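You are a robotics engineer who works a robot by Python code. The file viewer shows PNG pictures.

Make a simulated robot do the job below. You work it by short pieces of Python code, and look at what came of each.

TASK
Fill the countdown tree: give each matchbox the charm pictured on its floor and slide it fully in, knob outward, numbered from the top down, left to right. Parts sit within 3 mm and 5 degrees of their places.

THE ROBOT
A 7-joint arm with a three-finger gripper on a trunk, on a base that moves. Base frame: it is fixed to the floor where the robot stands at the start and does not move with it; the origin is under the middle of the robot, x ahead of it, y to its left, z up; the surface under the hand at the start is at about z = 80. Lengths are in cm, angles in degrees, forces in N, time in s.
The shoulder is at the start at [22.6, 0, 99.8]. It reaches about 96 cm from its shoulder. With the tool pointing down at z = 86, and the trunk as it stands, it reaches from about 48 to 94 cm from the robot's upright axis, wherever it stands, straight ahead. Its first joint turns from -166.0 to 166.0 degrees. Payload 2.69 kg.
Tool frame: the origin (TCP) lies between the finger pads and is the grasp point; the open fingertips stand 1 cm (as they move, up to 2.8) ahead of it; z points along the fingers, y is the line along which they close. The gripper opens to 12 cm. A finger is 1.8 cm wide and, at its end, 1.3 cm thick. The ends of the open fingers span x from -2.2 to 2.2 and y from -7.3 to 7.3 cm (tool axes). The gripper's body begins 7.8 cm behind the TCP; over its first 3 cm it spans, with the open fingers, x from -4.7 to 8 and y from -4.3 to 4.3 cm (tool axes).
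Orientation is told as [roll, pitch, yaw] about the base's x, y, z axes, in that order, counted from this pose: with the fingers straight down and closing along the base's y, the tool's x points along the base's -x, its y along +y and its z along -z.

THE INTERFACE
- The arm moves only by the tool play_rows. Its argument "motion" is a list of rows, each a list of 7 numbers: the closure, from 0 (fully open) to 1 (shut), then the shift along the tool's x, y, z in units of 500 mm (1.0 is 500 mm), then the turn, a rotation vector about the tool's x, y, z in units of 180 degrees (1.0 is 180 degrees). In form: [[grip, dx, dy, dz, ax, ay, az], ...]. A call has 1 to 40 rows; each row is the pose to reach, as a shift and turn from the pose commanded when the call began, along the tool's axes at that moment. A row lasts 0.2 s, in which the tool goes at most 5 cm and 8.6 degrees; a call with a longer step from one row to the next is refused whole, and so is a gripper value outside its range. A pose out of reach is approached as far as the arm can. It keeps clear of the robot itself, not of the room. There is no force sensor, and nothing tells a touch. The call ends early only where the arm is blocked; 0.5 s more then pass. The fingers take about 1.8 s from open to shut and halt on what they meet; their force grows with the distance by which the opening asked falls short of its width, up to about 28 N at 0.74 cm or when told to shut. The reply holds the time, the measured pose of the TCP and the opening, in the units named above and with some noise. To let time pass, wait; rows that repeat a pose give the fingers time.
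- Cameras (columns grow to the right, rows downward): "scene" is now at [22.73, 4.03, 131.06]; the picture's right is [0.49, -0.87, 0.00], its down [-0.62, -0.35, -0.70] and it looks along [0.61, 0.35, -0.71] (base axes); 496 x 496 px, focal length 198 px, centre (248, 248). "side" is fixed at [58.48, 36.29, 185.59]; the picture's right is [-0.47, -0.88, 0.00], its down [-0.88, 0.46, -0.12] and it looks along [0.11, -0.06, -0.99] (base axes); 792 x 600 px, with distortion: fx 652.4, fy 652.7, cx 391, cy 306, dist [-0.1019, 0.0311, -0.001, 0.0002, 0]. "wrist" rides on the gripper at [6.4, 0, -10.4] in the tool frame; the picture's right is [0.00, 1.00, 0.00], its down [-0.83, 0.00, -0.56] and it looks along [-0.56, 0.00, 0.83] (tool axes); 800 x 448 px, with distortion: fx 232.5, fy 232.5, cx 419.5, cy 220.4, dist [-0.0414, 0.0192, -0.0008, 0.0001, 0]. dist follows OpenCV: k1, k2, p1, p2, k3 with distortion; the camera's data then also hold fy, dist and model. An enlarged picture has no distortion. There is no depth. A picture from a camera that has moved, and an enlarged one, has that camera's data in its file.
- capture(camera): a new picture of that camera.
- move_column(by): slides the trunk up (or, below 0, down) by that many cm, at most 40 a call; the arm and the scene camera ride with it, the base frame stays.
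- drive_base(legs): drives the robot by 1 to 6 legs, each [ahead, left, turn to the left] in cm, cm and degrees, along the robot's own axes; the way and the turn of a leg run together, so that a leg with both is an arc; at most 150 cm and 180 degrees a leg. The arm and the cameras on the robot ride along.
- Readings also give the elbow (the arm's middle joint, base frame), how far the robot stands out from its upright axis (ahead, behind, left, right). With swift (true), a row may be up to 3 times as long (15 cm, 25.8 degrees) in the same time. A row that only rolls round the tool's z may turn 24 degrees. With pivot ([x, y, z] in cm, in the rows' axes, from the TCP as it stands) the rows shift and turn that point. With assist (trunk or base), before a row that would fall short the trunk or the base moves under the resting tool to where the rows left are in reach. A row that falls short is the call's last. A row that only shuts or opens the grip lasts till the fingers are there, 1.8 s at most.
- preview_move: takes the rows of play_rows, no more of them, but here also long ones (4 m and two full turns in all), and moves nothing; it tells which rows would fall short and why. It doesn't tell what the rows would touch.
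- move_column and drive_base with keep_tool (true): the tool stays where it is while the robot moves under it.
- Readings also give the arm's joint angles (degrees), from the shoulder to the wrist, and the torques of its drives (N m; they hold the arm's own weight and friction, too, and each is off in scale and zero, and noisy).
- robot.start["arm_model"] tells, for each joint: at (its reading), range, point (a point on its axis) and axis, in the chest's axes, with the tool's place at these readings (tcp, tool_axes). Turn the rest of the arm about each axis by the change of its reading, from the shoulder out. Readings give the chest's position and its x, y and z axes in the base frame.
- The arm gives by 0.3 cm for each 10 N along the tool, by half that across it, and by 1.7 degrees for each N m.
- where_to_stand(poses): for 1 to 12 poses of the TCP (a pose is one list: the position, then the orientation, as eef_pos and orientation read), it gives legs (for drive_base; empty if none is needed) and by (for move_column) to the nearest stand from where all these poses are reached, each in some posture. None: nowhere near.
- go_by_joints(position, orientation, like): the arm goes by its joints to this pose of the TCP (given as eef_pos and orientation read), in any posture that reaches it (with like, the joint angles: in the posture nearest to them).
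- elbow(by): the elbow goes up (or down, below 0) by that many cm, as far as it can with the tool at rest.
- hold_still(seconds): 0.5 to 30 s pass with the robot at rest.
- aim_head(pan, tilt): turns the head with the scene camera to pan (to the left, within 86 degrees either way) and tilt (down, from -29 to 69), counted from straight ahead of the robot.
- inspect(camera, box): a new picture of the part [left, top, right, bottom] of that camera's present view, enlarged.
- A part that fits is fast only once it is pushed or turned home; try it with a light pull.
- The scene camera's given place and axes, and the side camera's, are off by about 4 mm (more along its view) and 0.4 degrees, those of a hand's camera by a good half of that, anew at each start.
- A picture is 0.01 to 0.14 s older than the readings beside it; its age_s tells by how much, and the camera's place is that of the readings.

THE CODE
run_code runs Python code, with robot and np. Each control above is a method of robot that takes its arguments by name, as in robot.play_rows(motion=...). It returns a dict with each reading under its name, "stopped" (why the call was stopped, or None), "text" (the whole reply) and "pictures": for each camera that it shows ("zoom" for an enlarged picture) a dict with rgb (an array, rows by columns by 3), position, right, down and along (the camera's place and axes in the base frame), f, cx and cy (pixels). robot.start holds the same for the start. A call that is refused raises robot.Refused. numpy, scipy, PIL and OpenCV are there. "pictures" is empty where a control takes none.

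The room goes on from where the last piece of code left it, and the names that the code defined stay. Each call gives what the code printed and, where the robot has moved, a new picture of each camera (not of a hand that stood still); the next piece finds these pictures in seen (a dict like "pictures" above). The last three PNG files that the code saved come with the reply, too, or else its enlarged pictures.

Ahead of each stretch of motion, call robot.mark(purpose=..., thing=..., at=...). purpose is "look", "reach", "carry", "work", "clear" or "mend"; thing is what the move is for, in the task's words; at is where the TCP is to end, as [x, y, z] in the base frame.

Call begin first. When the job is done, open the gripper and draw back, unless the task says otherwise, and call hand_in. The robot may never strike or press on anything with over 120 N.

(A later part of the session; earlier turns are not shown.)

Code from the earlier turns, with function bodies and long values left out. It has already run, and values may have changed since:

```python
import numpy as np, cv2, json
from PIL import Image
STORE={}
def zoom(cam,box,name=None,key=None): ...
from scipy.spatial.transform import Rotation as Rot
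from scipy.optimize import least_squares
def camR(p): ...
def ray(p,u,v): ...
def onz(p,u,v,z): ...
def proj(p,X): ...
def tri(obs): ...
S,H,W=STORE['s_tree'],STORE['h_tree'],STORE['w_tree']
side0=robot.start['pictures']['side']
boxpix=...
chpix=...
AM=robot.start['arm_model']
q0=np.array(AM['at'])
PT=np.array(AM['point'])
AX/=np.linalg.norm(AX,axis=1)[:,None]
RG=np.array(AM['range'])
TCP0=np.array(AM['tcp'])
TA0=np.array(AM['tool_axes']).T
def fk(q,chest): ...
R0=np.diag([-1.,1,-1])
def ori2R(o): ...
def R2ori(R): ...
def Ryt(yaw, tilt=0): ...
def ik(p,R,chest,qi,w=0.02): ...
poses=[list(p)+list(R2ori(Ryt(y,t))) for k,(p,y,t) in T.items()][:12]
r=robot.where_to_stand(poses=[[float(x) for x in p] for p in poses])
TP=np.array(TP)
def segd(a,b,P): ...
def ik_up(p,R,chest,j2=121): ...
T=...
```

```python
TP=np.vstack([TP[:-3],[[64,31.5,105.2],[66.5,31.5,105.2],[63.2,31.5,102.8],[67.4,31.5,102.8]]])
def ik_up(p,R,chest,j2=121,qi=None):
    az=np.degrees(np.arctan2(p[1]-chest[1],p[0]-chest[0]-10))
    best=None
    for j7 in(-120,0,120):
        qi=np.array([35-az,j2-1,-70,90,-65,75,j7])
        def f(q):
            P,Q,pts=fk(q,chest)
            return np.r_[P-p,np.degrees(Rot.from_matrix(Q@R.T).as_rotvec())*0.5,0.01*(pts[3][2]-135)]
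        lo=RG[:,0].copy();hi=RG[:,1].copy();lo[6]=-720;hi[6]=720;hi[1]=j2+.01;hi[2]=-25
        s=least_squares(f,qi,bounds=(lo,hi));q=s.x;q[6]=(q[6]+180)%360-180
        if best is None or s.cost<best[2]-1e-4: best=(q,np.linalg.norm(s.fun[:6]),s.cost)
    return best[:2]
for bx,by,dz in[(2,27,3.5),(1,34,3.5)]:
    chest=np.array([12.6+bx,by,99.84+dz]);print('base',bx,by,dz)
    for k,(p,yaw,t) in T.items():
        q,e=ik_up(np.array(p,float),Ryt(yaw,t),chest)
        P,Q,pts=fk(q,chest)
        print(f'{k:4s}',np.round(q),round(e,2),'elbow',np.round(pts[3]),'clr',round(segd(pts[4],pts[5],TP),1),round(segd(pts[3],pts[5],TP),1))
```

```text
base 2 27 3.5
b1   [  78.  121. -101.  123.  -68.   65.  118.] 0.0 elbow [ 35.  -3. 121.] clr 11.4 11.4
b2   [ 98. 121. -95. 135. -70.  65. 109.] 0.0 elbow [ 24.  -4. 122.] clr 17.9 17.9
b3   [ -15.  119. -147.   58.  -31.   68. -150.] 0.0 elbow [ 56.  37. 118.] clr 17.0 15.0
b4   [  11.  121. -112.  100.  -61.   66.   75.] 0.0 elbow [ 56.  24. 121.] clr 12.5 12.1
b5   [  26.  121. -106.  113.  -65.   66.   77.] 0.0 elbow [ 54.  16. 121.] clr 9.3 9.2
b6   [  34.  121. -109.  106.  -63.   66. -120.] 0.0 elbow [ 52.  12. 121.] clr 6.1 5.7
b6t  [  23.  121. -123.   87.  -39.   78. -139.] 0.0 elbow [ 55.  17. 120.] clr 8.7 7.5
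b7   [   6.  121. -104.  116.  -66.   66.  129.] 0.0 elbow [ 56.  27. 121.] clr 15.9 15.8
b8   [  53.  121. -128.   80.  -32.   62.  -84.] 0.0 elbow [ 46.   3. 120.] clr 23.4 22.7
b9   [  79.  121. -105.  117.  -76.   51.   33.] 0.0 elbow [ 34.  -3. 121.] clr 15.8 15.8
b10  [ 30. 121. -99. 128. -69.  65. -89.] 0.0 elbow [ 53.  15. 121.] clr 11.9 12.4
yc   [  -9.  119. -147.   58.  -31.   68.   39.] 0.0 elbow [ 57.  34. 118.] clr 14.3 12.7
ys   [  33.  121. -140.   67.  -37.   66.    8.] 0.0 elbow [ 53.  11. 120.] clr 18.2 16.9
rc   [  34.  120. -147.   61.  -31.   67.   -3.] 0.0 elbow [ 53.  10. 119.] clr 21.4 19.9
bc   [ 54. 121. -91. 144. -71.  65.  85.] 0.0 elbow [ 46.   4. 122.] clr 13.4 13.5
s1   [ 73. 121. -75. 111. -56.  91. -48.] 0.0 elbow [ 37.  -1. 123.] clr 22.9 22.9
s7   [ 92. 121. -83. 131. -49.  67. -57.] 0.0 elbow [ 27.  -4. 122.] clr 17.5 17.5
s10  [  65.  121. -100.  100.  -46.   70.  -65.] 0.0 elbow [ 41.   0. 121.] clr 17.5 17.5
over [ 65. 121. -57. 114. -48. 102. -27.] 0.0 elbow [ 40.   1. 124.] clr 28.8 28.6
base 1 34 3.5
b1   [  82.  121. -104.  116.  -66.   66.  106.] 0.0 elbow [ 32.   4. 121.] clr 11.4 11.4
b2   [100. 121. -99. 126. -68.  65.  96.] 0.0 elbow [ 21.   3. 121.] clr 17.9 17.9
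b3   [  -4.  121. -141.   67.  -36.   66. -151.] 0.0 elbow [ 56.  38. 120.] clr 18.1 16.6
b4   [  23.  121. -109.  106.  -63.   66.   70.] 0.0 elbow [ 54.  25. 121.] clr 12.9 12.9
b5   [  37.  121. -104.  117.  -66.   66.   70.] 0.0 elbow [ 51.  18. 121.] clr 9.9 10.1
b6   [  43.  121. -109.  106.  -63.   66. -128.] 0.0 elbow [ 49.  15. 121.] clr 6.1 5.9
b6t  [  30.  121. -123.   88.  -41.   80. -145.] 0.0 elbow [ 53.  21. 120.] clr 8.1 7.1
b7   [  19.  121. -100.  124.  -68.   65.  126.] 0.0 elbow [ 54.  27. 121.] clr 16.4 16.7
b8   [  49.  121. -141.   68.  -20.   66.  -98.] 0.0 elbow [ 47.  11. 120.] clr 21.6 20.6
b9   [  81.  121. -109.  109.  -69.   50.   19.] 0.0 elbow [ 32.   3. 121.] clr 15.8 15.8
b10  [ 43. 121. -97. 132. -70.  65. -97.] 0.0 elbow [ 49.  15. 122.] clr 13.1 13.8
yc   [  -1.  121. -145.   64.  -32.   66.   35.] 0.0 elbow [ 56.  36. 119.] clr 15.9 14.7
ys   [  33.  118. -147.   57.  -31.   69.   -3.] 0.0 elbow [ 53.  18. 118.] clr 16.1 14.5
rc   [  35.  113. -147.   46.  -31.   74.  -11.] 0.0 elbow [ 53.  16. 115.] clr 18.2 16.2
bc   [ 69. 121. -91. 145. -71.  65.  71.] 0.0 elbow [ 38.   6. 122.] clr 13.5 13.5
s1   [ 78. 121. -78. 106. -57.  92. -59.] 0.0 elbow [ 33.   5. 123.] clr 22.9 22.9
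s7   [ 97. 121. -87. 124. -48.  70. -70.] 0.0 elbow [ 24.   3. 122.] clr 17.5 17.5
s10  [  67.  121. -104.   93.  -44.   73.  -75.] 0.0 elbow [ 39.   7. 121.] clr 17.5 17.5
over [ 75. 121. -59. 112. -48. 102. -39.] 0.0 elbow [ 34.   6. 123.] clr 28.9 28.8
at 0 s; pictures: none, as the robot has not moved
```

```python
import time
t0=time.time()
def rd(r): return {k:r[k] for k in r if k not in('pictures','text')}
r=robot.capture(camera='wrist'); print(r['text'])
zoom('wrist',[600,90,733,165],'a.png','w0_t4')
zoom('wrist',[630,150,763,225],'b.png','w0_t3')
zoom('wrist',[440,55,580,135],'c.png','w0_b2')
zoom('wrist',[450,125,583,200],None,'w0_b1')
zoom('wrist',[420,180,590,280],None,'w0_b98')
zoom('wrist',[667,190,800,280],None,'w0_t1')
zoom('wrist',[500,160,700,320],None,'w0_f2')
zoom('wrist',[180,180,380,320],None,'w0_f1')
for nm,b in dict(h0_R=[255,215,338,298],h0_R2=[245,245,328,328],h0_L=[148,190,231,273],h0_T=[205,180,288,263]).items(): zoom('scene',b,None,nm)
zoom('side',[350,235,482,335],None,'s_tA');zoom('side',[372,300,504,400],None,'s_tB')
zoom('side',[590,215,722,315],None,'s_g0')
print(time.time()-t0)
```

```text
taken
14.138632774353027
at 0 s; pictures: a.png, b.png, c.png
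```

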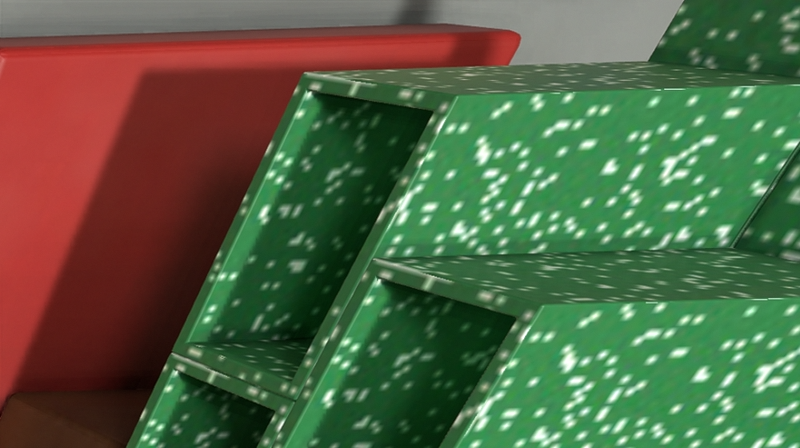

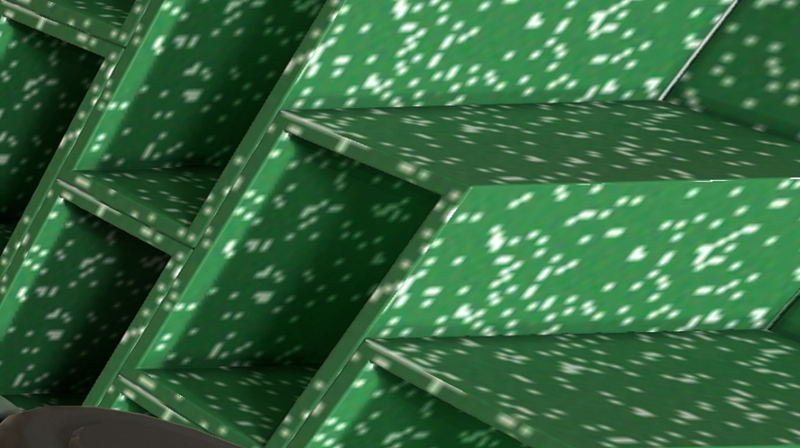

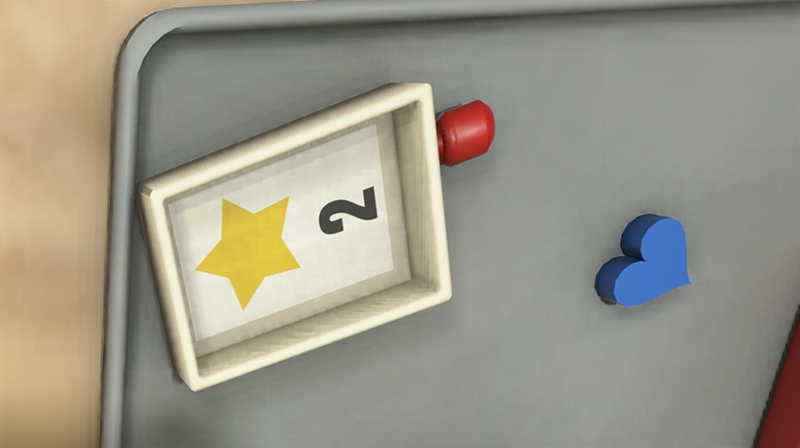

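```python
LOG=[]
def keep(r,tag=''):
    global last
    last=rd(r);LOG.append((tag,last));return r
def show(r):
    print({k:r[k] for k in('stopped','clock','eef_pos','orientation','opening','joint angles','elbow','chest position') if k in r})
robot.mark(purpose='reach',thing='yellow triangle charm',at=[81.3,52.4,84])
r=keep(robot.move_column(by=3.5));show(r)
r=keep(robot.drive_base(legs=[[2,25,0]]));print(r['text'])
r=keep(robot.aim_head(pan=5,tilt=48));print(r['text'])
```

```text
{'stopped': None, 'clock': 1.1, 'eef_pos': [57.42, -2.06, 110.68], 'orientation': [0.0, 0.1, 0.0], 'opening': 12.02, 'joint angles': [66.1, 112.3, -53.6, 110.7, -53.7, 112.3, -120.6], 'elbow': [38.0, -28.53, 118.59], 'chest position': [12.61, -0.02, 103.12]}
clock: 3.9
eef_pos: [59.38, 23.0, 110.78]
orientation: [0.0, 0.1, 0.0]
opening: 12.02
joint angles: [66.1, 112.3, -53.6, 110.7, -53.7, 112.3, -120.6]
joint torques: [-0.97, 9.41, 7.55, -5.58, 0.09, -0.15, 0.0]
elbow: [40.49, -3.48, 118.68]
trunk travel left (down, up): [-60.9, 0.4]
robot x, y, heading: [2.12, 25.05, -0.1]
stands out: [62.3, 30.6, 30.6, 35.3]
chest position: [14.67, 25.12, 103.18]
chest axes: [[1.0, 0.0001, -0.0001], [-0.0001, 1.0, -0.0002], [0.0001, 0.0002, 1.0]]
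head pan, tilt: [29.4, 45.4]
clock: 5.2
eef_pos: [59.38, 23.0, 110.79]
orientation: [0.0, 0.1, 0.0]
opening: 12.02
joint angles: [66.1, 112.3, -53.6, 110.7, -53.7, 112.3, -120.6]
joint torques: [-1.17, 9.84, 7.56, -5.51, 0.12, -0.12, -0.03]
elbow: [40.44, -3.64, 118.66]
trunk travel left (down, up): [-60.9, 0.4]
robot x, y, heading: [2.12, 25.08, -0.1]
stands out: [62.3, 30.6, 30.6, 35.3]
chest position: [14.67, 25.13, 103.18]
chest axes: [[1.0, 0.0001, 0.0], [-0.0001, 1.0, 0.0], [0.0, 0.0, 1.0]]
head pan, tilt: [4.9, 47.9]
at 5 s; pictures: scene, wrist, side
```

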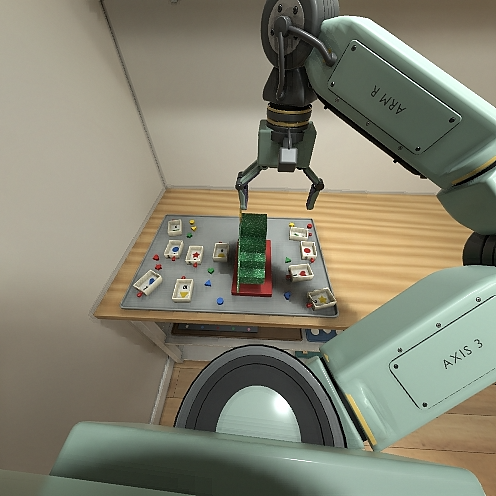

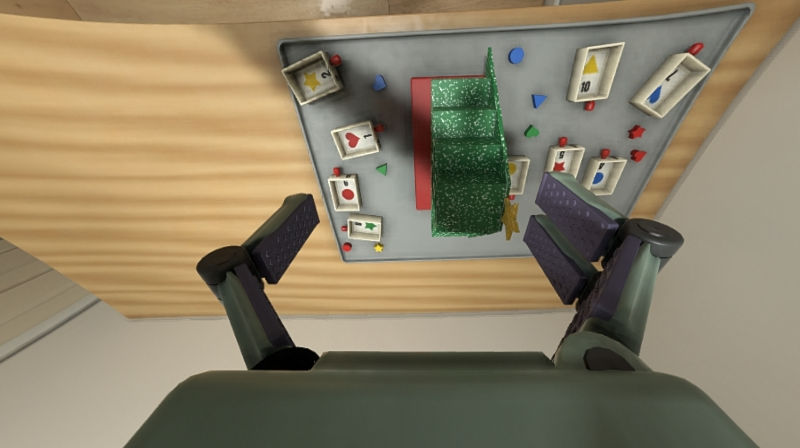

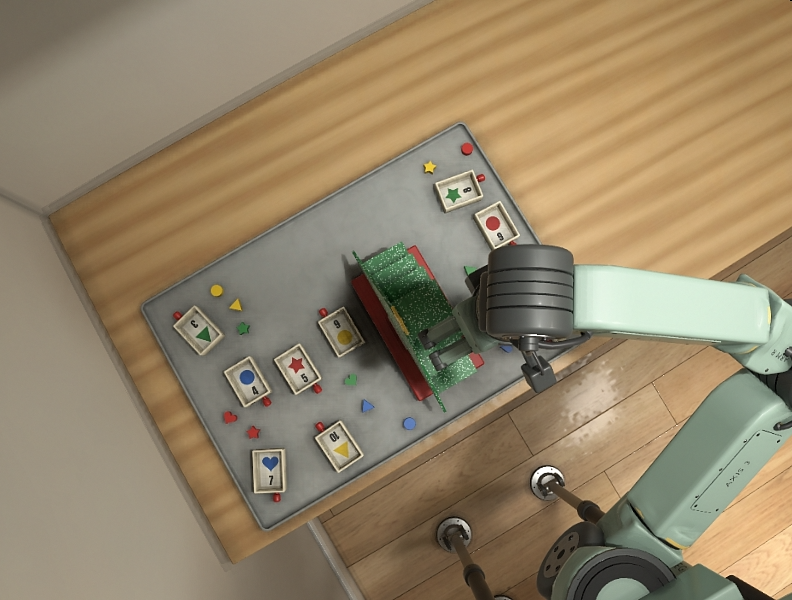

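```python
for nm,b in dict(w1_a=[275,40,415,120],w1_b=[300,110,440,190],w1_c=[300,175,440,255],w1_d=[490,35,640,120],w1_e=[600,35,750,120],w1_f=[510,115,660,200],w1_t1=[400,40,533,115],w1_t2=[400,100,533,175],w1_t3=[400,165,533,245]).items(): zoom('wrist',b,None,nm)
for nm,b in dict(h1_L=[130,215,225,310],h1_R=[262,222,345,312],h1_T=[210,208,300,298],h1_G=[228,130,332,215]).items(): zoom('scene',b,None,nm)
def rectify(p,c,half,z,res=0.0125,yaw=0):
    # top view: up = +x, left = +y
    n=int(2*half/res);g=(np.arange(n)-(n-1)/2)*res
    U,V=np.meshgrid(g,g);cy,sy=np.cos(np.radians(yaw)),np.sin(np.radians(yaw))
    X=c[0]+(-V)*cy-(-U)*sy;Y=c[1]+(-V)*sy+(-U)*cy
    uv=proj(p,np.c_[X.ravel(),Y.ravel(),np.full(X.size,z)]).astype(np.float32)
    return cv2.remap(p['rgb'],uv[:,0].reshape(n,n),uv[:,1].reshape(n,n),cv2.INTER_LINEAR),X,Y
tiles=[]
for k,(u,v) in chpix.items():
    c=onz(side0,u,v,81.6);im,X,Y=rectify(STORE['s_'+k],c,1.65,81.6)
    im=im.copy();cv2.putText(im,k,(3,20),0,0.7,(255,255,255),2);tiles.append(im)
Image.fromarray(np.vstack([np.hstack(tiles[i:i+4]) for i in(0,4,8)])).save('a.png')
Image.fromarray(STORE['w1_d']['rgb']).save('b.png')
Image.fromarray(np.hstack([STORE['h1_L']['rgb'],STORE['h1_T']['rgb']])).save('c.png')
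```

```text
at 5 s; pictures: a.png, b.png, c.png
```

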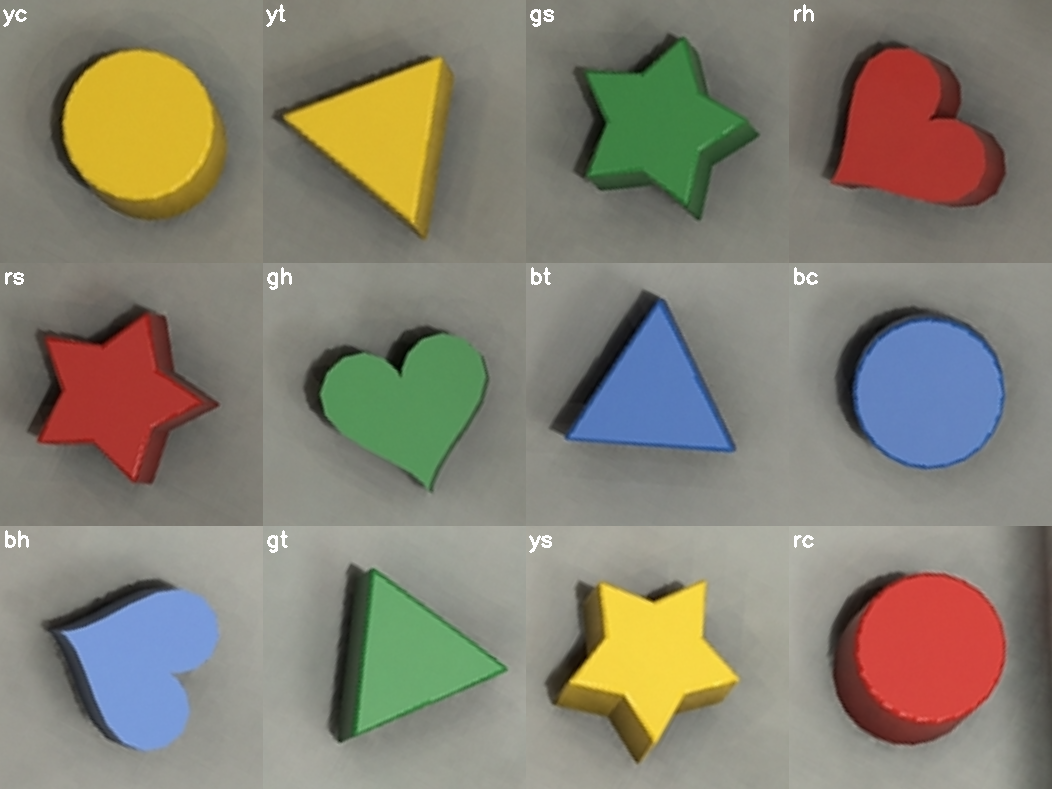

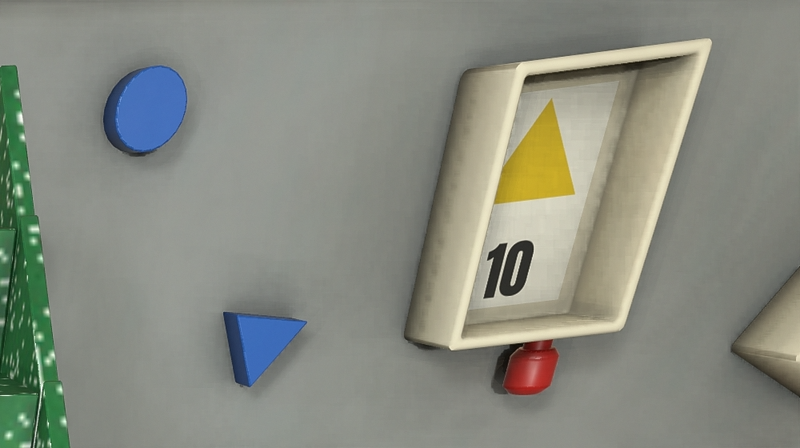

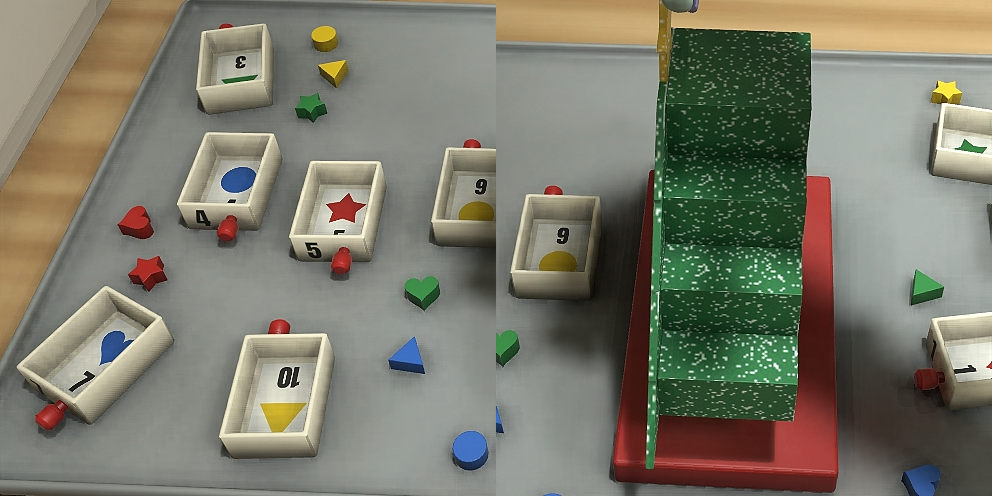

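```python
from scipy.interpolate import PchipInterpolator
# a pose here is [x,y,z,yaw,tilt,opening]; tilt>0 leans the hand away from its camera side (grip type B)
def RB(yaw,tilt=0): return Ryt(yaw,-tilt)
def spline(wps,smooth=0.12):
    W=np.array(wps,float)
    d=np.maximum(np.linalg.norm(np.diff(W[:,:3],axis=0),axis=1)/4.5,np.linalg.norm(np.diff(W[:,3:5],axis=0),axis=1)/8.0)
    d=np.maximum(d,np.abs(np.diff(W[:,5]))/1.3);d=np.maximum(d,0.05)
    s=np.r_[0,np.cumsum(d)];return PchipInterpolator(s,W,axis=0),s[-1]
def timed(wps,vmax=4.4,wmax=8.2,acc=1.3,vend=0.0,vstart=0.0):
    f,L=spline(wps);s=np.linspace(0,L,1500);P=f(s)
    dl=np.linalg.norm(np.diff(P[:,:3],axis=0),axis=1);da=np.linalg.norm(np.diff(P[:,3:5],axis=0),axis=1);dg=np.abs(np.diff(P[:,5]))
    du=np.maximum(np.maximum(dl/vmax,da/wmax),dg/1.3)+1e-9   # rows at full speed
    u=np.r_[0,np.cumsum(du)];a=acc/vmax
    v=np.minimum(1,np.minimum(np.sqrt(vstart**2+2*a*u),np.sqrt(vend**2+2*a*(u[-1]-u))))
    t=np.r_[0,np.cumsum(du/np.maximum((v[1:]+v[:-1])/2,1e-6))]
    n=max(1,int(np.ceil(t[-1])));return f(np.interp(np.arange(1,n+1)*t[-1]/n,t,s))
def jac(q,chest):
    P,Q,_=fk(q,chest);J=np.zeros((6,7))
    for i in range(7):
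        qq=q.copy();qq[i]+=0.01;P2,Q2,_=fk(qq,chest)
        J[:3,i]=(P2-P)/0.01;J[3:,i]=np.degrees(Rot.from_matrix(Q2@Q.T).as_rotvec())/0.01
    return J,P,Q
def simarm(poses,q,chest,w=np.ones(7)):
    out=[];q=np.array(q,float)
    for p in poses:
        R=RB(p[3],p[4])
        for it in range(4):
            J,P,Q=jac(q,chest);e=np.r_[p[:3]-P,np.degrees(Rot.from_matrix(R@Q.T).as_rotvec())]
            ww=w.copy()
            for k in range(2):
                dq=ww*(np.linalg.pinv(J*ww)@e)
                bad=((q+dq>RG[:,1])|(q+dq<RG[:,0]));bad[6]=False
                if not bad.any():break
                ww[bad]=1e-3
            q=q+dq*(0.5 if it==0 else 1)
        out.append(q.copy())
    return np.array(out)
def armreport(poses,q=None,every=3):
    chest=np.array(last['chest position']);Q=simarm(poses,last['joint angles'] if q is None else q,chest)
    for i,(p,q) in enumerate(zip(poses,Q)):
        if i%every==0 or i==len(Q)-1:
            pts=fk(q,chest)[2];print(i,np.round(p,1),np.round(q),'elbow',np.round(pts[3]),'clr',round(min(segd(pts[4],pts[5],TP),segd(pts[3],pts[5],TP)),1))
    return Q
cur=np.array([59.38,23.0,110.79,0,0,12.0])
ps=timed([cur,[70,38,110,-33,0,6],[80,51,100,-65,0,3],[81.3,52.5,92,-67.6,0,2.8],[81.3,52.5,84,-67.6,0,2.8]])
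armreport(ps,every=2);
```

```text
0 [ 59.6  23.4 110.8  -0.8   0.   11.8] [  66.  113.  -54.  110.  -54.  112. -120.] elbow [ 41.  -3. 119.] clr 30.3
2 [ 61.7  26.4 110.7  -7.2   0.   10.4] [  61.  116.  -58.  107.  -54.  109. -113.] elbow [ 43.  -1. 121.] clr 29.0
4 [ 65.8  32.3 110.5 -19.9   0.    7.9] [  51.  122.  -67.   99.  -54.  104. -100.] elbow [ 46.   4. 123.] clr 27.0
6 [ 70.8  39.  109.8 -35.4   0.    5.7] [ 36. 123. -77.  88. -56. 102. -85.] elbow [ 51.  11. 124.] clr 24.5
8 [ 75.5  45.2 106.8 -51.    0.    4.2] [ 22. 122. -87.  76. -59.  99. -71.] elbow [ 54.  17. 123.] clr 20.7
10 [ 79.4  50.3 101.4 -63.6   0.    3.1] [ 11. 118. -96.  66. -62.  96. -61.] elbow [ 57.  23. 120.] clr 15.9
12 [ 81.2  52.4  93.5 -67.5   0.    2.8] [   7.  112. -101.   66.  -66.   90.  -56.] elbow [ 59.  24. 116.] clr 10.9
14 [ 81.3  52.5  86.4 -67.6   0.    2.8] [   8.  107. -104.   69.  -69.   84.  -54.] elbow [ 60.  24. 113.] clr 6.8
16 [ 81.3  52.5  84.  -67.6   0.    2.8] [   8.  105. -105.   70.  -71.   82.  -54.] elbow [ 60.  24. 112.] clr 5.3
at 5 s; pictures: none, as the robot has not moved
```

```python
CMD={'p':np.array(last['eef_pos'],float),'R':ori2R(last['orientation']),'pose':cur.copy()}
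def rows_for(poses):
    rows=[]
    for p in poses:
        d=CMD['R'].T@(np.array(p[:3])-CMD['p'])/50
        a=Rot.from_matrix(CMD['R'].T@RB(p[3],p[4])).as_rotvec()/np.pi
        rows.append([float(np.clip(1-p[5]/12.0,0,1))]+[float(x) for x in d]+[float(x) for x in a])
    return rows
def play(poses,tag='',quiet=False):
    poses=np.atleast_2d(np.array(poses,float));assert len(poses)<=40,len(poses)
    r=keep(robot.play_rows(motion=rows_for(poses)),tag)
    p=poses[-1];CMD.update(p=p[:3].copy(),R=RB(p[3],p[4]),pose=p.copy())
    if r['stopped'] or not quiet: show(r)
    if r['stopped']: print(r['text']);raise RuntimeError('stopped')
    e=np.array(r['eef_pos'])-p[:3];eo=np.degrees(Rot.from_matrix(ori2R(r['orientation'])@CMD['R'].T).as_rotvec())
    print(tag,'rows',len(poses),'err',e,eo,'open',r['opening'])
    return r
def preview(poses): return robot.preview_move(motion=rows_for(poses))['text']
ps=timed([cur,[70,38,110,-33,0,6],[79.5,50.5,102,-64,0,3.2],[81.3,52.5,95,-67.6,0,2.8]])
print(preview(ps))
Q=armreport(ps,every=20)
r=play(ps,'hover yt');print(r['text'],r['pictures'].keys())
```

```text
every row is in reach
0 [ 59.6  23.3 110.8  -0.7   0.   11.8] [  66.  113.  -54.  110.  -54.  112. -120.] elbow [ 41.  -3. 119.] clr 30.3
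14 [ 81.3  52.5  95.  -67.6   0.    2.8] [   7.  113. -100.   64.  -65.   91.  -57.] elbow [ 58.  25. 116.] clr 11.7
{'stopped': None, 'clock': 8.7, 'eef_pos': [81.49, 52.68, 95.06], 'orientation': [0.2, -0.1, -67.6], 'opening': 2.87, 'joint angles': [6.8, 109.4, -95.1, 63.3, -70.5, 94.0, -55.9], 'elbow': [58.99, 24.53, 114.68], 'chest position': [14.6, 25.16, 103.05]}
hover yt rows 15 err [0.19 0.18 0.06] [-0.02 -0.22  0.  ] open 2.87
clock: 8.7
eef_pos: [81.49, 52.68, 95.06]
orientation: [0.2, -0.1, -67.6]
opening: 2.87
joint angles: [6.8, 109.4, -95.1, 63.3, -70.5, 94.0, -55.9]
joint torques: [-0.89, 17.8, 8.65, -3.01, 0.1, -0.15, -0.04]
elbow: [58.99, 24.53, 114.68]
joints allow a turn about the tool's z of: [230.0, -110.0]
trunk travel left (down, up): [-60.9, 0.4]
robot x, y, heading: [2.12, 25.08, -0.1]
stands out: [84.5, 30.6, 36.0, 30.6]
chest position: [14.6, 25.16, 103.05]
chest axes: [[1.0, 0.0001, 0.0], [-0.0001, 1.0, 0.0], [0.0, 0.0, 1.0]]
head pan, tilt: [4.9, 47.9] dict_keys([])
at 9 s; pictures: scene, wrist, side
```

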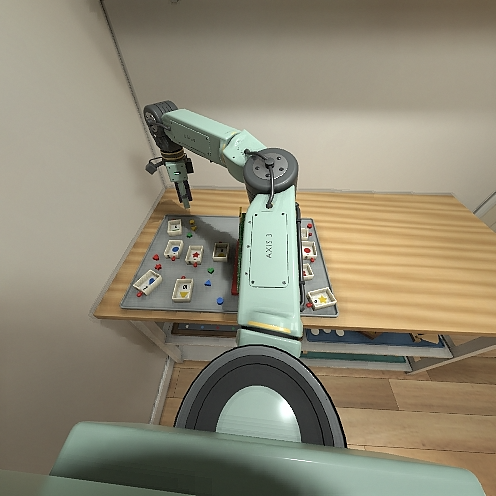

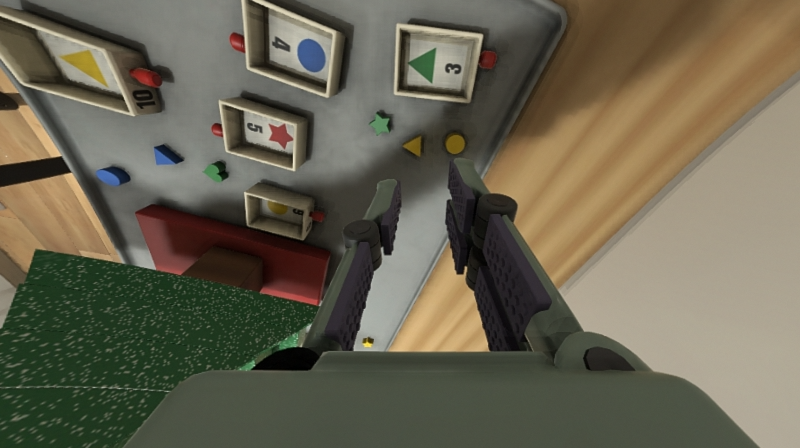

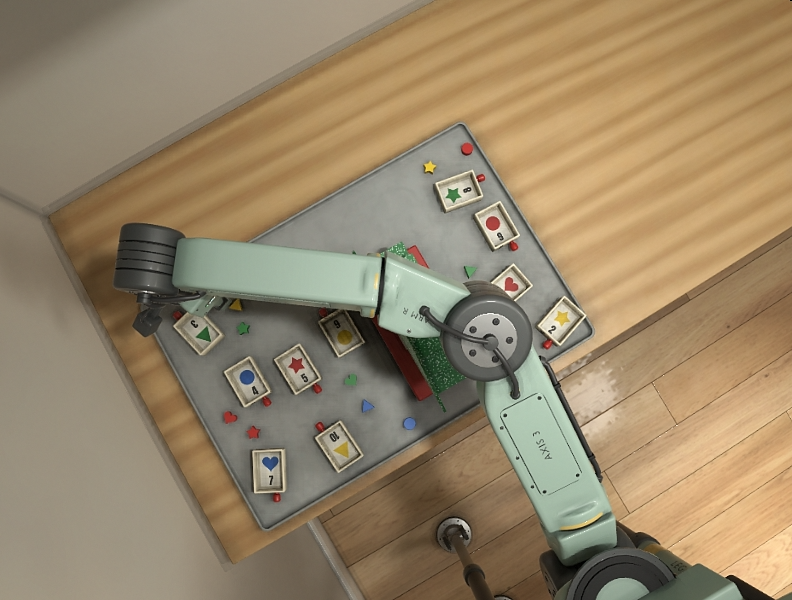

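```python
r=robot.capture(camera='wrist');pw=r['pictures']['wrist']
print({a:b for a,b in pw.items() if a!='rgb'})
def relcam(p,rdg):
    R=ori2R(rdg['orientation']);return R.T@(p['position']-np.array(rdg['eef_pos'])),np.degrees(Rot.from_matrix(R.T@camR(p)).as_rotvec())
print(relcam(pw,last),relcam(robot.start['pictures']['wrist'],robot.start),relcam(STORE['w1_a'],LOG[2][1]))
for nm,b in dict(w2_c=[355,100,488,175],w2_3=[375,15,520,105],w2_4=[215,0,375,100],w2_5=[195,90,335,180],w2_6=[220,170,353,245],w2_10=[0,10,180,125],w2_b=[90,130,240,200],w2_f=[335,150,535,280]).items(): zoom('wrist',b,None,nm)
zoom('scene',[135,150,218,233],'c.png','h2_G')
Image.fromarray(STORE['w2_c']['rgb']).save('a.png');Image.fromarray(STORE['w2_f']['rgb']).save('b.png')
```

```text
{'position': array([ 79.04,  58.53, 105.58]), 'right': array([0.92, 0.38, 0.01]), 'down': array([ 0.32, -0.77,  0.56]), 'along': array([ 0.22, -0.51, -0.83]), 'f': 232.5, 'cx': 419.5, 'cy': 220.4, 'fy': 232.5, 'dist': array([-0.04,  0.02, -0.  ,  0.  ,  0.  ]), 'model': 'radial', 'age_s': 0.077}
(array([  6.32,   0.  , -10.53]), array([-26.53, -26.12,  87.01])) (array([  6.39,   0.23, -10.4 ]), array([-26.72, -26.47,  86.87])) (array([  6.33,   0.21, -10.37]), array([-26.64, -26.6 ,  86.92]))
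at 9 s; pictures: c.png, a.png, b.png
```

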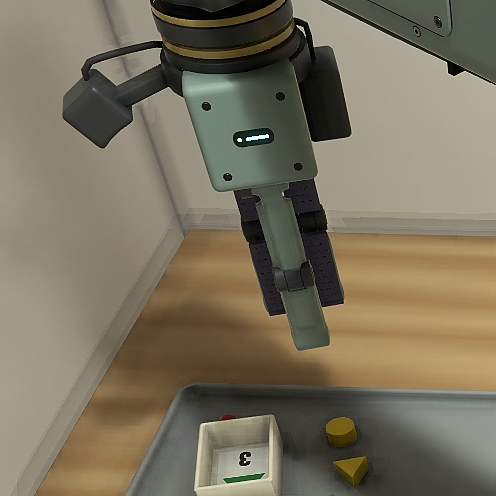

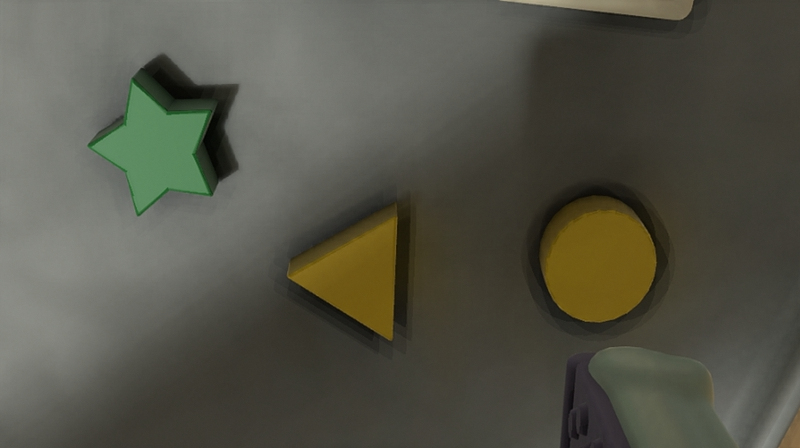

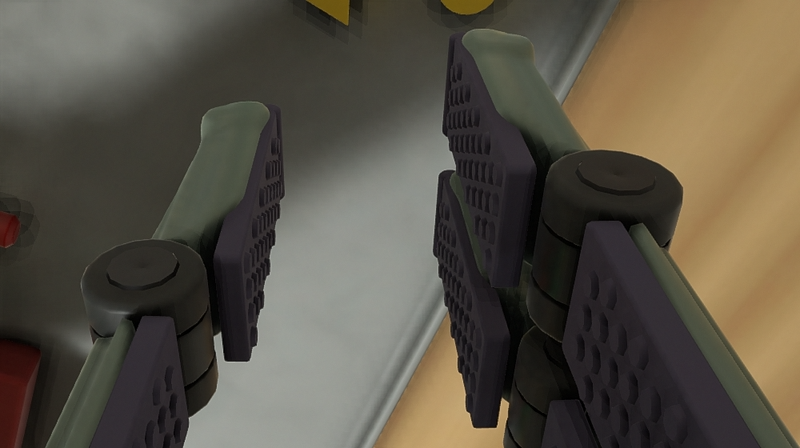

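```python
np.set_printoptions(precision=3)
print(seen['wrist']['position'],pw['position'],STORE['w2_c']['position'])
def up(key,box,name,s=2,grid=True,gain=1.0):
    im=STORE[key]['rgb'][box[1]:box[3],box[0]:box[2]]
    im=np.clip(255*(im/255.)**(1/gain),0,255).astype(np.uint8)
    im=cv2.resize(im,None,fx=s,fy=s,interpolation=cv2.INTER_CUBIC)
    Image.fromarray(im).save(name)
up('w0_f1',[0,0,800,448],'a.png',1,gain=1.6)
up('w0_f2',[0,0,800,448],'b.png',1,gain=1.6)
up('w2_f',[0,0,800,448],'c.png',1,gain=1.6)
```

```text
[ 79.04  58.53 105.58] [ 79.04  58.53 105.58] [ 79.04  58.53 105.58]
at 9 s; pictures: a.png, b.png, c.png
```

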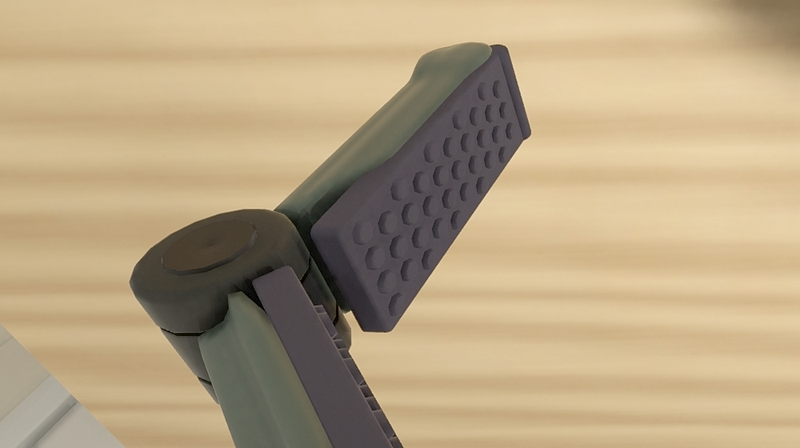

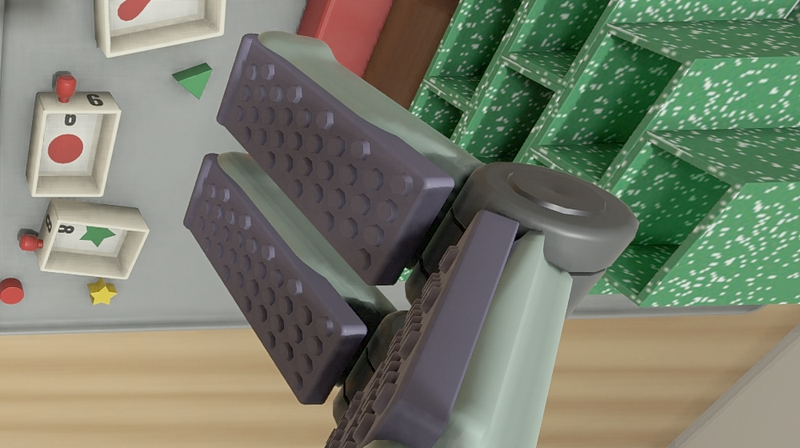

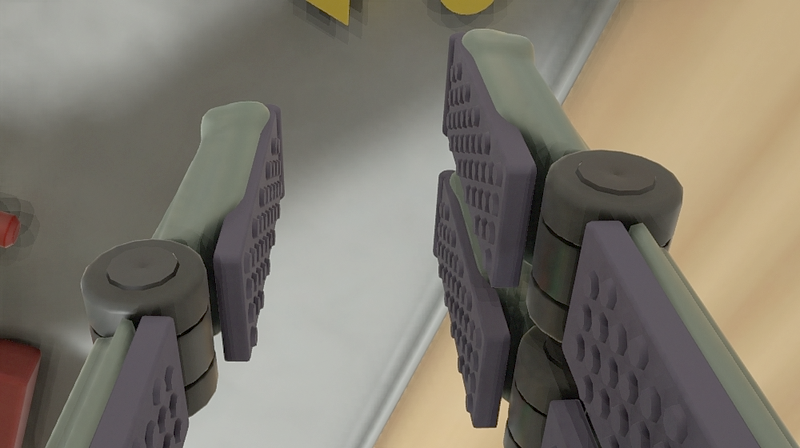

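```python
RC0=np.array([[0,1,0],[-0.8290,0,-0.5592],[-0.5592,0,0.8290]]).T
obs=[('w0_f1',0,0,0,1,(507,48)),('w0_f1',0,0,0,-1,(531,134)),('w0_f1',0,0,1,1,(330,243)),('w0_f1',0,0,1,-1,(392,329)),
('w0_f2',0,1,0,1,(244,37)),('w0_f2',0,1,0,-1,(217,119)),('w0_f2',0,1,1,1,(424,185)),('w0_f2',0,1,1,-1,(376,283)),
('w0_f2',0,-1,0,1,(206,156)),('w0_f2',0,-1,0,-1,(183,224)),('w0_f2',0,-1,1,1,(340,330)),('w0_f2',0,-1,1,-1,(301,402)),
('w2_f',1,0,0,1,(281,108)),('w2_f',1,0,0,-1,(284,192)),('w2_f',1,0,1,1,(245,260)),('w2_f',1,0,1,-1,(250,358)),
('w2_f',1,1,0,1,(449,38)),('w2_f',1,1,0,-1,(443,128)),('w2_f',1,1,1,1,(507,172)),('w2_f',1,1,1,-1,(495,286)),
('w2_f',1,-1,0,1,(438,175)),('w2_f',1,-1,0,-1,(433,252)),('w2_f',1,-1,1,1,(482,330)),('w2_f',1,-1,1,-1,(473,424))]
def f(x):
    Rc=Rot.from_rotvec(np.radians(x[:3])).as_matrix()@RC0;tc=x[3:6];tz,w,Lp,dy,xc,y0,wb=x[6:13];res=[]
    for key,st,fi,base,sg,uv in obs:
        p=STORE[key];op=[12.02,2.87][st];s=1 if fi else -1
        X=np.array([fi*xc+sg*(wb if base else w),s*(op/2+y0+base*dy),[0.95,tz][st]-base*Lp])
        c=Rc.T@(X-tc);res+=[c[0]/c[2]*p['f']+p['cx']-uv[0],c[1]/c[2]*p['f']+p['cy']-uv[1]]
    return np.r_[res,x[:3]/0.3,(tc-[6.4,0,-10.4])/0.3,(xc-1.3)/0.05]
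s=least_squares(f,[0,0,0,6.4,0,-10.4,2.7,0.8,4,0.07,1.3,0,0.8]);print(s.x,s.fun)
print(np.sqrt(np.diag(np.linalg.inv(s.jac.T@s.jac)))*1.5)
for p,rdg in((pw,last),(robot.start['pictures']['wrist'],robot.start),(STORE['w1_a'],LOG[2][1])):
    R=ori2R(rdg['orientation']);print(R.T@(p['position']-np.array(rdg['eef_pos'])),np.degrees(Rot.from_matrix(R.T@camR(p)@RC0.T).as_rotvec()))
```

```text
[-0.132 -0.008 -0.163  6.618 -0.32  -9.921  2.815  0.851  4.555  0.186  1.285 -0.02   0.826] [-1.938  2.678 -1.614  0.273  8.699 -5.952 -3.796  3.523 -0.353  0.886 -0.03   0.895  3.289  0.478 -5.334  0.969 -1.119  1.06   0.608 -1.543  4.06
  0.25   2.046 -0.409 -0.674 -0.476  0.304  0.171 -3.16   0.073  0.283 -0.279 -0.478 -2.205 -1.723  1.595 -0.335 -0.981 -3.21  -2.542 -0.05  -2.339
 -0.969 -2.696  2.617  7.682  0.319 -0.921 -0.441 -0.027 -0.545  0.725 -1.067  1.596 -0.293]
[0.107 0.196 0.1   0.031 0.031 0.049 0.019 0.009 0.031 0.014 0.008 0.014 0.008]
[  6.324   0.001 -10.531] [-0.202  0.383 -0.23 ]
[  6.388   0.23  -10.399] [-0.076  0.027 -0.282]
[  6.328   0.21  -10.369] [ 0.031  0.003 -0.193]
at 9 s; pictures: none, as the robot has not moved
```

```python
from scipy import ndimage as ndi
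ZM=80.6
knobdir={1:100,2:102,3:14,4:182,5:180,6:0,7:152,8:-98,9:180,10:-2}
LM={}
for k,(u,v) in boxpix.items():
    c=onz(side0,u,v,83.2);a=np.radians(knobdir[k]);d=np.array([np.cos(a),np.sin(a),0])
    LM[f'p{k}']=np.r_[(c-1.05*d)[:2],81.0];LM[f'n{k}']=np.r_[(c+1.55*d)[:2],81.0]
for k,(u,v) in chpix.items(): LM[k]=onz(side0,u,v,81.2)
def blob(p,name,X,res=0.02):
    half=1.0 if name[0]=='n' else 1.7
    uv=proj(p,X+np.array([[1,1,0],[1,-1,0],[-1,1,0],[-1,-1,0]])*half*0.8);h,w=p['rgb'].shape[:2]
    if ((X-p['position'])@p['along'])<3 or uv.min()<0 or uv[:,0].max()>w or uv[:,1].max()>h: return None
    im,XX,YY=rectify(p,X,half+0.3,X[2],res);im=cv2.GaussianBlur(im,(0,0),1.0).astype(float)
    mx,mn=im.max(2),im.min(2);sat=(mx-mn)/(mx+1);n=len(im);rr=np.hypot(XX-X[0],YY-X[1])
    if name[0]=='n':
        hi=np.percentile(mx[rr<1.0],85);lo=np.percentile(mx[rr<1.0],4)
        if lo>0.6*hi: return None
        m=(mx<(hi+lo)/2)&(sat<0.4)
        lab,nl=ndi.label(m);keepm=np.zeros_like(m)
        for i in range(1,nl+1):
            mi=lab==i
            if mi.sum()*res*res>0.08 and rr[mi].max()<1.35: keepm|=mi
        m=keepm
    else:
        hi=np.percentile(sat[rr<0.5],50);lo=np.percentile(sat[rr>1.3],30)
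        if hi<0.33: return None
        m=sat>(hi+lo)/2;m=ndi.binary_opening(m,iterations=1);lab,nl=ndi.label(m)
        ids=lab[rr<0.45];ids=ids[ids>0]
        if len(ids)==0: return None
        m=ndi.binary_fill_holes(lab==np.bincount(ids).argmax())
        if m[0].any() or m[-1].any() or m[:,0].any() or m[:,-1].any(): return None
    if m.sum()<30: return None
    C=np.array([XX[m].mean(),YY[m].mean(),X[2]]);return C,m.sum()*res*res,proj(p,C)[0]
AREA={}
for nm in LM:
    key='s_b'+nm[1:] if nm[0] in'pn' and nm[1].isdigit() else 's_'+nm
    for it in range(2):
        b=blob(STORE[key],nm,LM[nm])
        if b: LM[nm]=b[0];AREA[nm]=b[1]
    print(nm,LM[nm],round(AREA.get(nm,0),2),end=' | ')
    for key,p in STORE.items():
        if key[0]=='s':continue
        X=LM[nm].copy();b=blob(p,nm,X)
        if b: b=blob(p,nm,b[0])
        if b: print(key,np.round((b[0]-X)[:2],2),round(b[1],2),end='; ')
    print()
```

```text
p1 [63.518 11.615 81.   ] 3.73 | h_tree [ 0.49 -0.02] 2.47; w_grip [-0.04  0.36] 3.59; w0_b1 [-0.   0.4] 3.78; h0_R [ 0.48 -0.03] 2.48; h0_R2 [ 0.48 -0.04] 2.5; w1_b [0.1  0.17] 3.75; h1_R [ 0.22 -0.22] 3.18; 
n1 [62.875 14.258 81.   ] 0.47 | h_tree [ 0.18 -0.17] 0.47; w_grip [-0.04  0.39] 0.45; w_star [-0.03  0.41] 0.45; w0_b1 [-0.01  0.42] 0.47; h0_R [ 0.17 -0.18] 0.47; h0_R2 [ 0.17 -0.18] 0.47; w1_b [0.09 0.2 ] 0.48; h1_R [ 0.11 -0.33] 0.44; 
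p2 [54.874  6.799 81.   ] 3.41 | w0_b2 [-0.07  0.33] 3.46; h0_R2 [ 0.19 -0.1 ] 3.17; w1_a [0.05 0.15] 3.46; h1_R [ 0.08 -0.24] 3.38; 
n2 [54.027  9.151 81.   ] 0.72 | w0_b2 [-0.08  0.35] 0.73; h0_R2 [ 0.16 -0.15] 0.73; w1_a [-0.3   0.16] 0.98; h1_R [ 0.17 -0.49] 0.49; 
p3 [79.56  59.344 81.   ] 3.11 | w2_3 [ 0.03 -0.4 ] 3.19; 
n3 [81.95  60.089 81.   ] 0.72 | h_tree [ 0.44 -0.2 ] 0.67; h0_L [ 0.43 -0.23] 0.7; h1_L [ 0.28 -0.5 ] 0.7; w2_3 [ 0.06 -0.39] 0.74; h2_G [ 0.26 -0.52] 0.7; 
p4 [70.226 56.21  81.   ] 4.28 | h0_L [0.35 0.24] 2.15; w1_f [0.13 0.67] 3.11; h1_L [ 0.24 -0.46] 4.17; w2_4 [-0.07 -0.44] 4.41; 
n4 [67.733 56.028 81.   ] 0.76 | w1_f [0.18 0.41] 0.72; h1_L [ 0.81 -0.48] 0.18; w2_4 [-0.1  -0.44] 0.77; 
p5 [68.29  48.235 81.   ] 3.4 | h_tree [0.36 0.  ] 2.45; h0_L [ 0.36 -0.02] 2.48; w1_f [-0.03  0.41] 2.73; h1_L [ 0.22 -0.46] 3.33; w2_5 [-0.09 -0.53] 3.45; 
n5 [65.801 48.045 81.   ] 0.79 | w1_f [0.16 0.35] 0.75; h1_L [ 0.76 -0.37] 0.22; w2_5 [-0.1  -0.53] 0.8; 
p6 [68.606 39.357 81.   ] 4.4 | h1_T [ 0.43 -0.42] 3.27; 
n6 [71.111 39.47  81.   ] 0.8 | h1_L [ 0.19 -0.43] 0.77; h1_T [ 0.17 -0.44] 0.78; w2_6 [-0.06 -0.63] 0.81; 
p7 [56.447 58.992 81.   ] 3.63 | h1_L [ 0.36 -0.17] 2.52; 
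n7 [54.041 60.099 81.   ] 0.57 | w1_e [0.07 0.39] 0.58; h1_L [ 0.28 -0.5 ] 0.58; 
p8 [81.148 12.663 81.   ] 3.32 | w_grip [0.27 0.4 ] 2.15; w0_b98 [0.33 0.44] 2.57; w0_f2 [0.31 0.43] 2.44; w1_c [0.34 0.15] 2.71; 
n8 [80.806 10.198 81.   ] 0.83 | w_grip [0.09 0.5 ] 0.75; w0_b98 [0.15 0.53] 0.69; w0_f2 [0.14 0.53] 0.69; w1_c [0.18 0.14] 0.82; h1_R [ 0.32 -0.36] 0.25; 
p9 [73.87   9.207 81.   ] 4.38 | w_grip [0.03 0.36] 4.2; w0_b98 [0.07 0.4 ] 4.39; w0_f2 [0.06 0.39] 4.33; h0_R [ 0.11 -0.17] 4.3; h0_R2 [ 0.11 -0.18] 4.29; w1_c [0.14 0.15] 4.37; h1_R [ 0.06 -0.31] 4.28; 
n9 [71.387  9.17  81.   ] 0.79 | w_grip [0.24 0.37] 0.53; w0_b98 [0.28 0.4 ] 0.54; w0_f2 [0.27 0.39] 0.52; w1_b [0.31 0.13] 0.6; w1_c [0.3  0.14] 0.6; h1_R [ 0.62 -0.28] 0.15; 
p10 [52.899 47.843 81.   ] 3.2 | h0_L [0.42 0.01] 2.05; w1_d [0.02 0.4 ] 2.99; h1_L [ 0.3  -0.42] 3.0; w2_10 [-0.21 -0.53] 3.24; 
n10 [55.36  48.152 81.   ] 1.26 | h0_L [ 0.36 -0.2 ] 1.17; w1_d [0.08 0.34] 1.25; h1_L [ 0.24 -0.44] 1.24; 
yc [85.045 54.321 81.2  ] 3.47 | h_tree [ 0.36 -0.26] 5.96; h0_L [ 0.33 -0.29] 5.93; h0_T [ 0.34 -0.28] 5.93; h1_L [ 0.2  -0.52] 5.18; w2_c [ 0.12 -0.46] 3.73; h2_G [ 0.16 -0.54] 5.59; 
yt [81.345 52.53  81.2  ] 2.61 | h_tree [ 0.43 -0.31] 5.05; h0_L [ 0.41 -0.34] 5.05; h0_T [ 0.41 -0.34] 5.02; h1_L [ 0.25 -0.49] 4.42; w2_c [ 0.1  -0.41] 3.28; h2_G [ 0.25 -0.5 ] 4.82; 
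gs [77.486 53.236 81.2  ] 2.72 | h_tree [ 0.3  -0.27] 5.1; h0_L [ 0.29 -0.29] 5.15; h0_T [ 0.29 -0.29] 5.16; h1_L [ 0.15 -0.53] 4.37; 
rh [65.791 61.534 81.2  ] 2.99 | h0_L [ 0.33 -0.26] 5.35; w1_f [0.13 0.37] 4.43; h1_L [ 0.18 -0.5 ] 4.46; 
rs [61.924 59.248 81.2  ] 2.74 | h0_L [ 0.36 -0.31] 5.0; w1_f [0.08 0.31] 4.19; h1_L [ 0.21 -0.53] 4.09; 
gh [62.06  41.599 81.2  ] 2.65 | h_tree [ 0.3  -0.33] 4.37; h0_L [ 0.29 -0.35] 4.37; h0_T [ 0.29 -0.35] 4.37; w1_f [0.06 0.25] 3.43; h1_L [ 0.18 -0.49] 3.81; 
bt [57.226 41.327 81.2  ] 2.22 | h_tree [ 0.29 -0.18] 3.91; h0_L [ 0.29 -0.2 ] 3.96; w1_d [0.15 0.28] 2.85; h1_L [ 0.14 -0.36] 3.18; 
bc [51.639 36.611 81.2  ] 2.97 | h_tree [ 0.31 -0.24] 4.31; h0_L [ 0.3  -0.26] 4.31; w1_d [0.06 0.29] 3.36; w1_t1 [0.06 0.29] 3.36; 
bh [55.144 16.971 81.2  ] 2.57 | w0_b2 [-0.09  0.48] 3.63; h0_R [ 0.23 -0.14] 3.7; h0_R2 [ 0.23 -0.15] 3.69; w1_a [0.1  0.21] 2.69; h1_R [ 0.15 -0.2 ] 3.58; 
gt [68.705 16.416 81.2  ] 2.38 | h_tree [ 0.04 -0.24] 3.84; w_grip [-0.12  0.46] 3.11; w_star [-0.11  0.48] 3.25; w0_b1 [-0.1   0.49] 3.38; w0_b98 [-0.11  0.49] 3.35; w0_f2 [-0.11  0.48] 3.3; h0_R [ 0.02 -0.26] 3.89; h0_R2 [ 0.02 -0.26] 3.88; w1_b [0.11 0.1 ] 2.67; h1_R [ 0.02 -0.44] 3.44; h1_T [ 0.01 -0.43] 3.44; 
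ys [87.029 13.981 81.2  ] 3.06 | w_grip [0.14 0.44] 4.51; w0_b98 [0.18 0.47] 4.63; w0_f2 [0.16 0.46] 4.58; h0_R [ 0.28 -0.22] 4.17; w1_c [0.18 0.15] 4.19; h1_R [ 0.11 -0.4 ] 4.43; h1_T [ 0.1  -0.41] 4.41; 
rc [86.976  6.858 81.2  ] 3.55 | h_grip [ 0.1  -0.17] 4.98; w_grip [0.16 0.36] 4.42; w0_b98 [0.18 0.4 ] 4.66; h0_R [ 0.05 -0.2 ] 5.08; w1_c [0.2  0.12] 4.54; h1_R [ 0.02 -0.35] 4.94;
at 9 s; pictures: none, as the robot has not moved
```

```python
def view_of(key): return 's' if key[0]=='s' else {'h_tree':'h0','h_grip':'h0','w_grip':'w0','w_star':'w0','w_tree':'w0'}.get(key,key.split('_')[0])
OBS={}
def collect(keys,names=None,C=None):
    for key in keys:
        p=STORE[key];v=view_of(key);pc=C(key) if C else p
        for nm in (names or LM):
            if nm not in AREA: continue
            flat=nm[0] in'pn' and nm[1].isdigit()
            if v=='s' and key!=('s_b'+nm[1:] if flat else 's_'+nm): continue
            b=blob(pc,nm,LM[nm].copy())
            if b: b=blob(pc,nm,b[0])
            if not b or np.linalg.norm(b[0]-LM[nm])>0.9: continue
            if flat and not(0.955<b[1]/AREA[nm]<1.06): continue
            if not flat and not(0.85<b[1]/AREA[nm]<1.9): continue
            sig=0.02 if flat else (0.03 if nm[1]=='c' else 0.06)*(1 if b[1]/AREA[nm]<1.4 else 2)
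            if (v,nm) not in OBS or STORE[OBS[(v,nm)][0]]['f']<p['f']: OBS[(v,nm)]=(key,b[2],sig)
collect(list(STORE))
def corr(p,c):
    q=dict(p);R=camR(p);q['position']=p['position']+R@c[3:6];R=R@Rot.from_rotvec(np.radians(c[:3])).as_matrix()
    q['right'],q['down'],q['along']=R.T;return q
def BA(vs_sig=(0.08,0.04),verbose=True):
    names=sorted({nm for v,nm in OBS});views=sorted({v for v,nm in OBS if v!='s'})
    items=list(OBS.items())
    def unpack(x):
        C=dict(s=x[0:6],h=x[6:12],w=x[12:18]);V={v:x[20+6*i:26+6*i] for i,v in enumerate(views)};V['s']=np.zeros(6)
        o=20+6*len(views);P={nm:np.r_[x[o+2*i:o+2*i+2],x[18] if(nm[0] in'pn' and nm[1].isdigit()) else x[19]] for i,nm in enumerate(names)}
        return C,V,P
    def f(x):
        C,V,P=unpack(x);res=[];cc={}
        for (v,nm),(key,uv,sig) in items:
            if key not in cc: cc[key]=corr(STORE[key],C[v[0]]+V[v])
            p=cc[key];d=(P[nm]-p['position'])@p['along']
            res+=list((proj(p,P[nm])[0]-uv)*d/p['f']/sig)
        pr=[C['s'][:3]/0.3,C['s'][3:]/[.3,.3,.6],C['h'][:3]/0.3,C['h'][3:]/[.3,.3,.6],C['w'][:3]/0.2,C['w'][3:]/[.2,.2,.35]]
        for v in views: pr+=[V[v][:3]/vs_sig[0],V[v][3:]/vs_sig[1]]
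        return np.r_[res,np.concatenate(pr)]
    x0=np.r_[np.zeros(18),81,81.2,np.zeros(6*len(views)),np.concatenate([LM[n][:2] for n in names])]
    s=least_squares(f,x0,loss='soft_l1',f_scale=2.0);C,V,P=unpack(s.x)
    sd=np.sqrt(np.diag(np.linalg.inv(s.jac.T@s.jac)))
    if verbose:
        print('rms',np.sqrt(np.mean(s.fun[:2*len(items)]**2)),'n',len(items),'zfloor,zmid',s.x[18:20],sd[18:20])
        for i,k in enumerate('shw'): print(k,C[k],sd[6*i:6*i+6])
        for v in views: print(v,V[v])
    return C,V,P
CC,VV,PP=BA()
print('wrist shift in tool axes',RC0@CC['w'][3:],RC0@CC['w'][:3])
for nm in('yt','gs','yc','p10','p2','rc'):print(nm,PP[nm])
```

```text
rms 0.3030600106414121 n 104 zfloor,zmid [81.322 81.492] [0.229 0.231]
s [0.001 0.105 0.105 0.069 0.073 0.354] [0.117 0.105 0.102 0.205 0.206 0.299]
h [-0.232  0.018 -0.076 -0.281 -0.254 -0.281] [0.071 0.091 0.094 0.148 0.176 0.234]
w [ 0.116 -0.149  0.072 -0.203 -0.102  0.051] [0.083 0.08  0.096 0.095 0.15  0.206]
h0 [-0.001 -0.001  0.005 -0.007 -0.012  0.009]
h1 [-0.012  0.006 -0.005  0.004  0.007 -0.009]
h2 [-0.003 -0.004 -0.006 -0.001  0.001 -0.   ]
w0 [-0.019 -0.004  0.048  0.012  0.014  0.021]
w1 [ 0.033 -0.005 -0.05  -0.027 -0.006 -0.035]
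w2 [ 0.005 -0.013  0.013  0.007 -0.011  0.013]
wrist shift in tool axes [ 0.056 -0.203  0.099] [0.083 0.116 0.143]
yt [81.114 52.205 81.492]
gs [77.249 52.886 81.492]
yc [84.775 53.944 81.492]
p10 [52.828 47.581 81.322]
p2 [54.697  6.786 81.322]
rc [86.609  6.787 81.492]
at 9 s; pictures: none, as the robot has not moved
```

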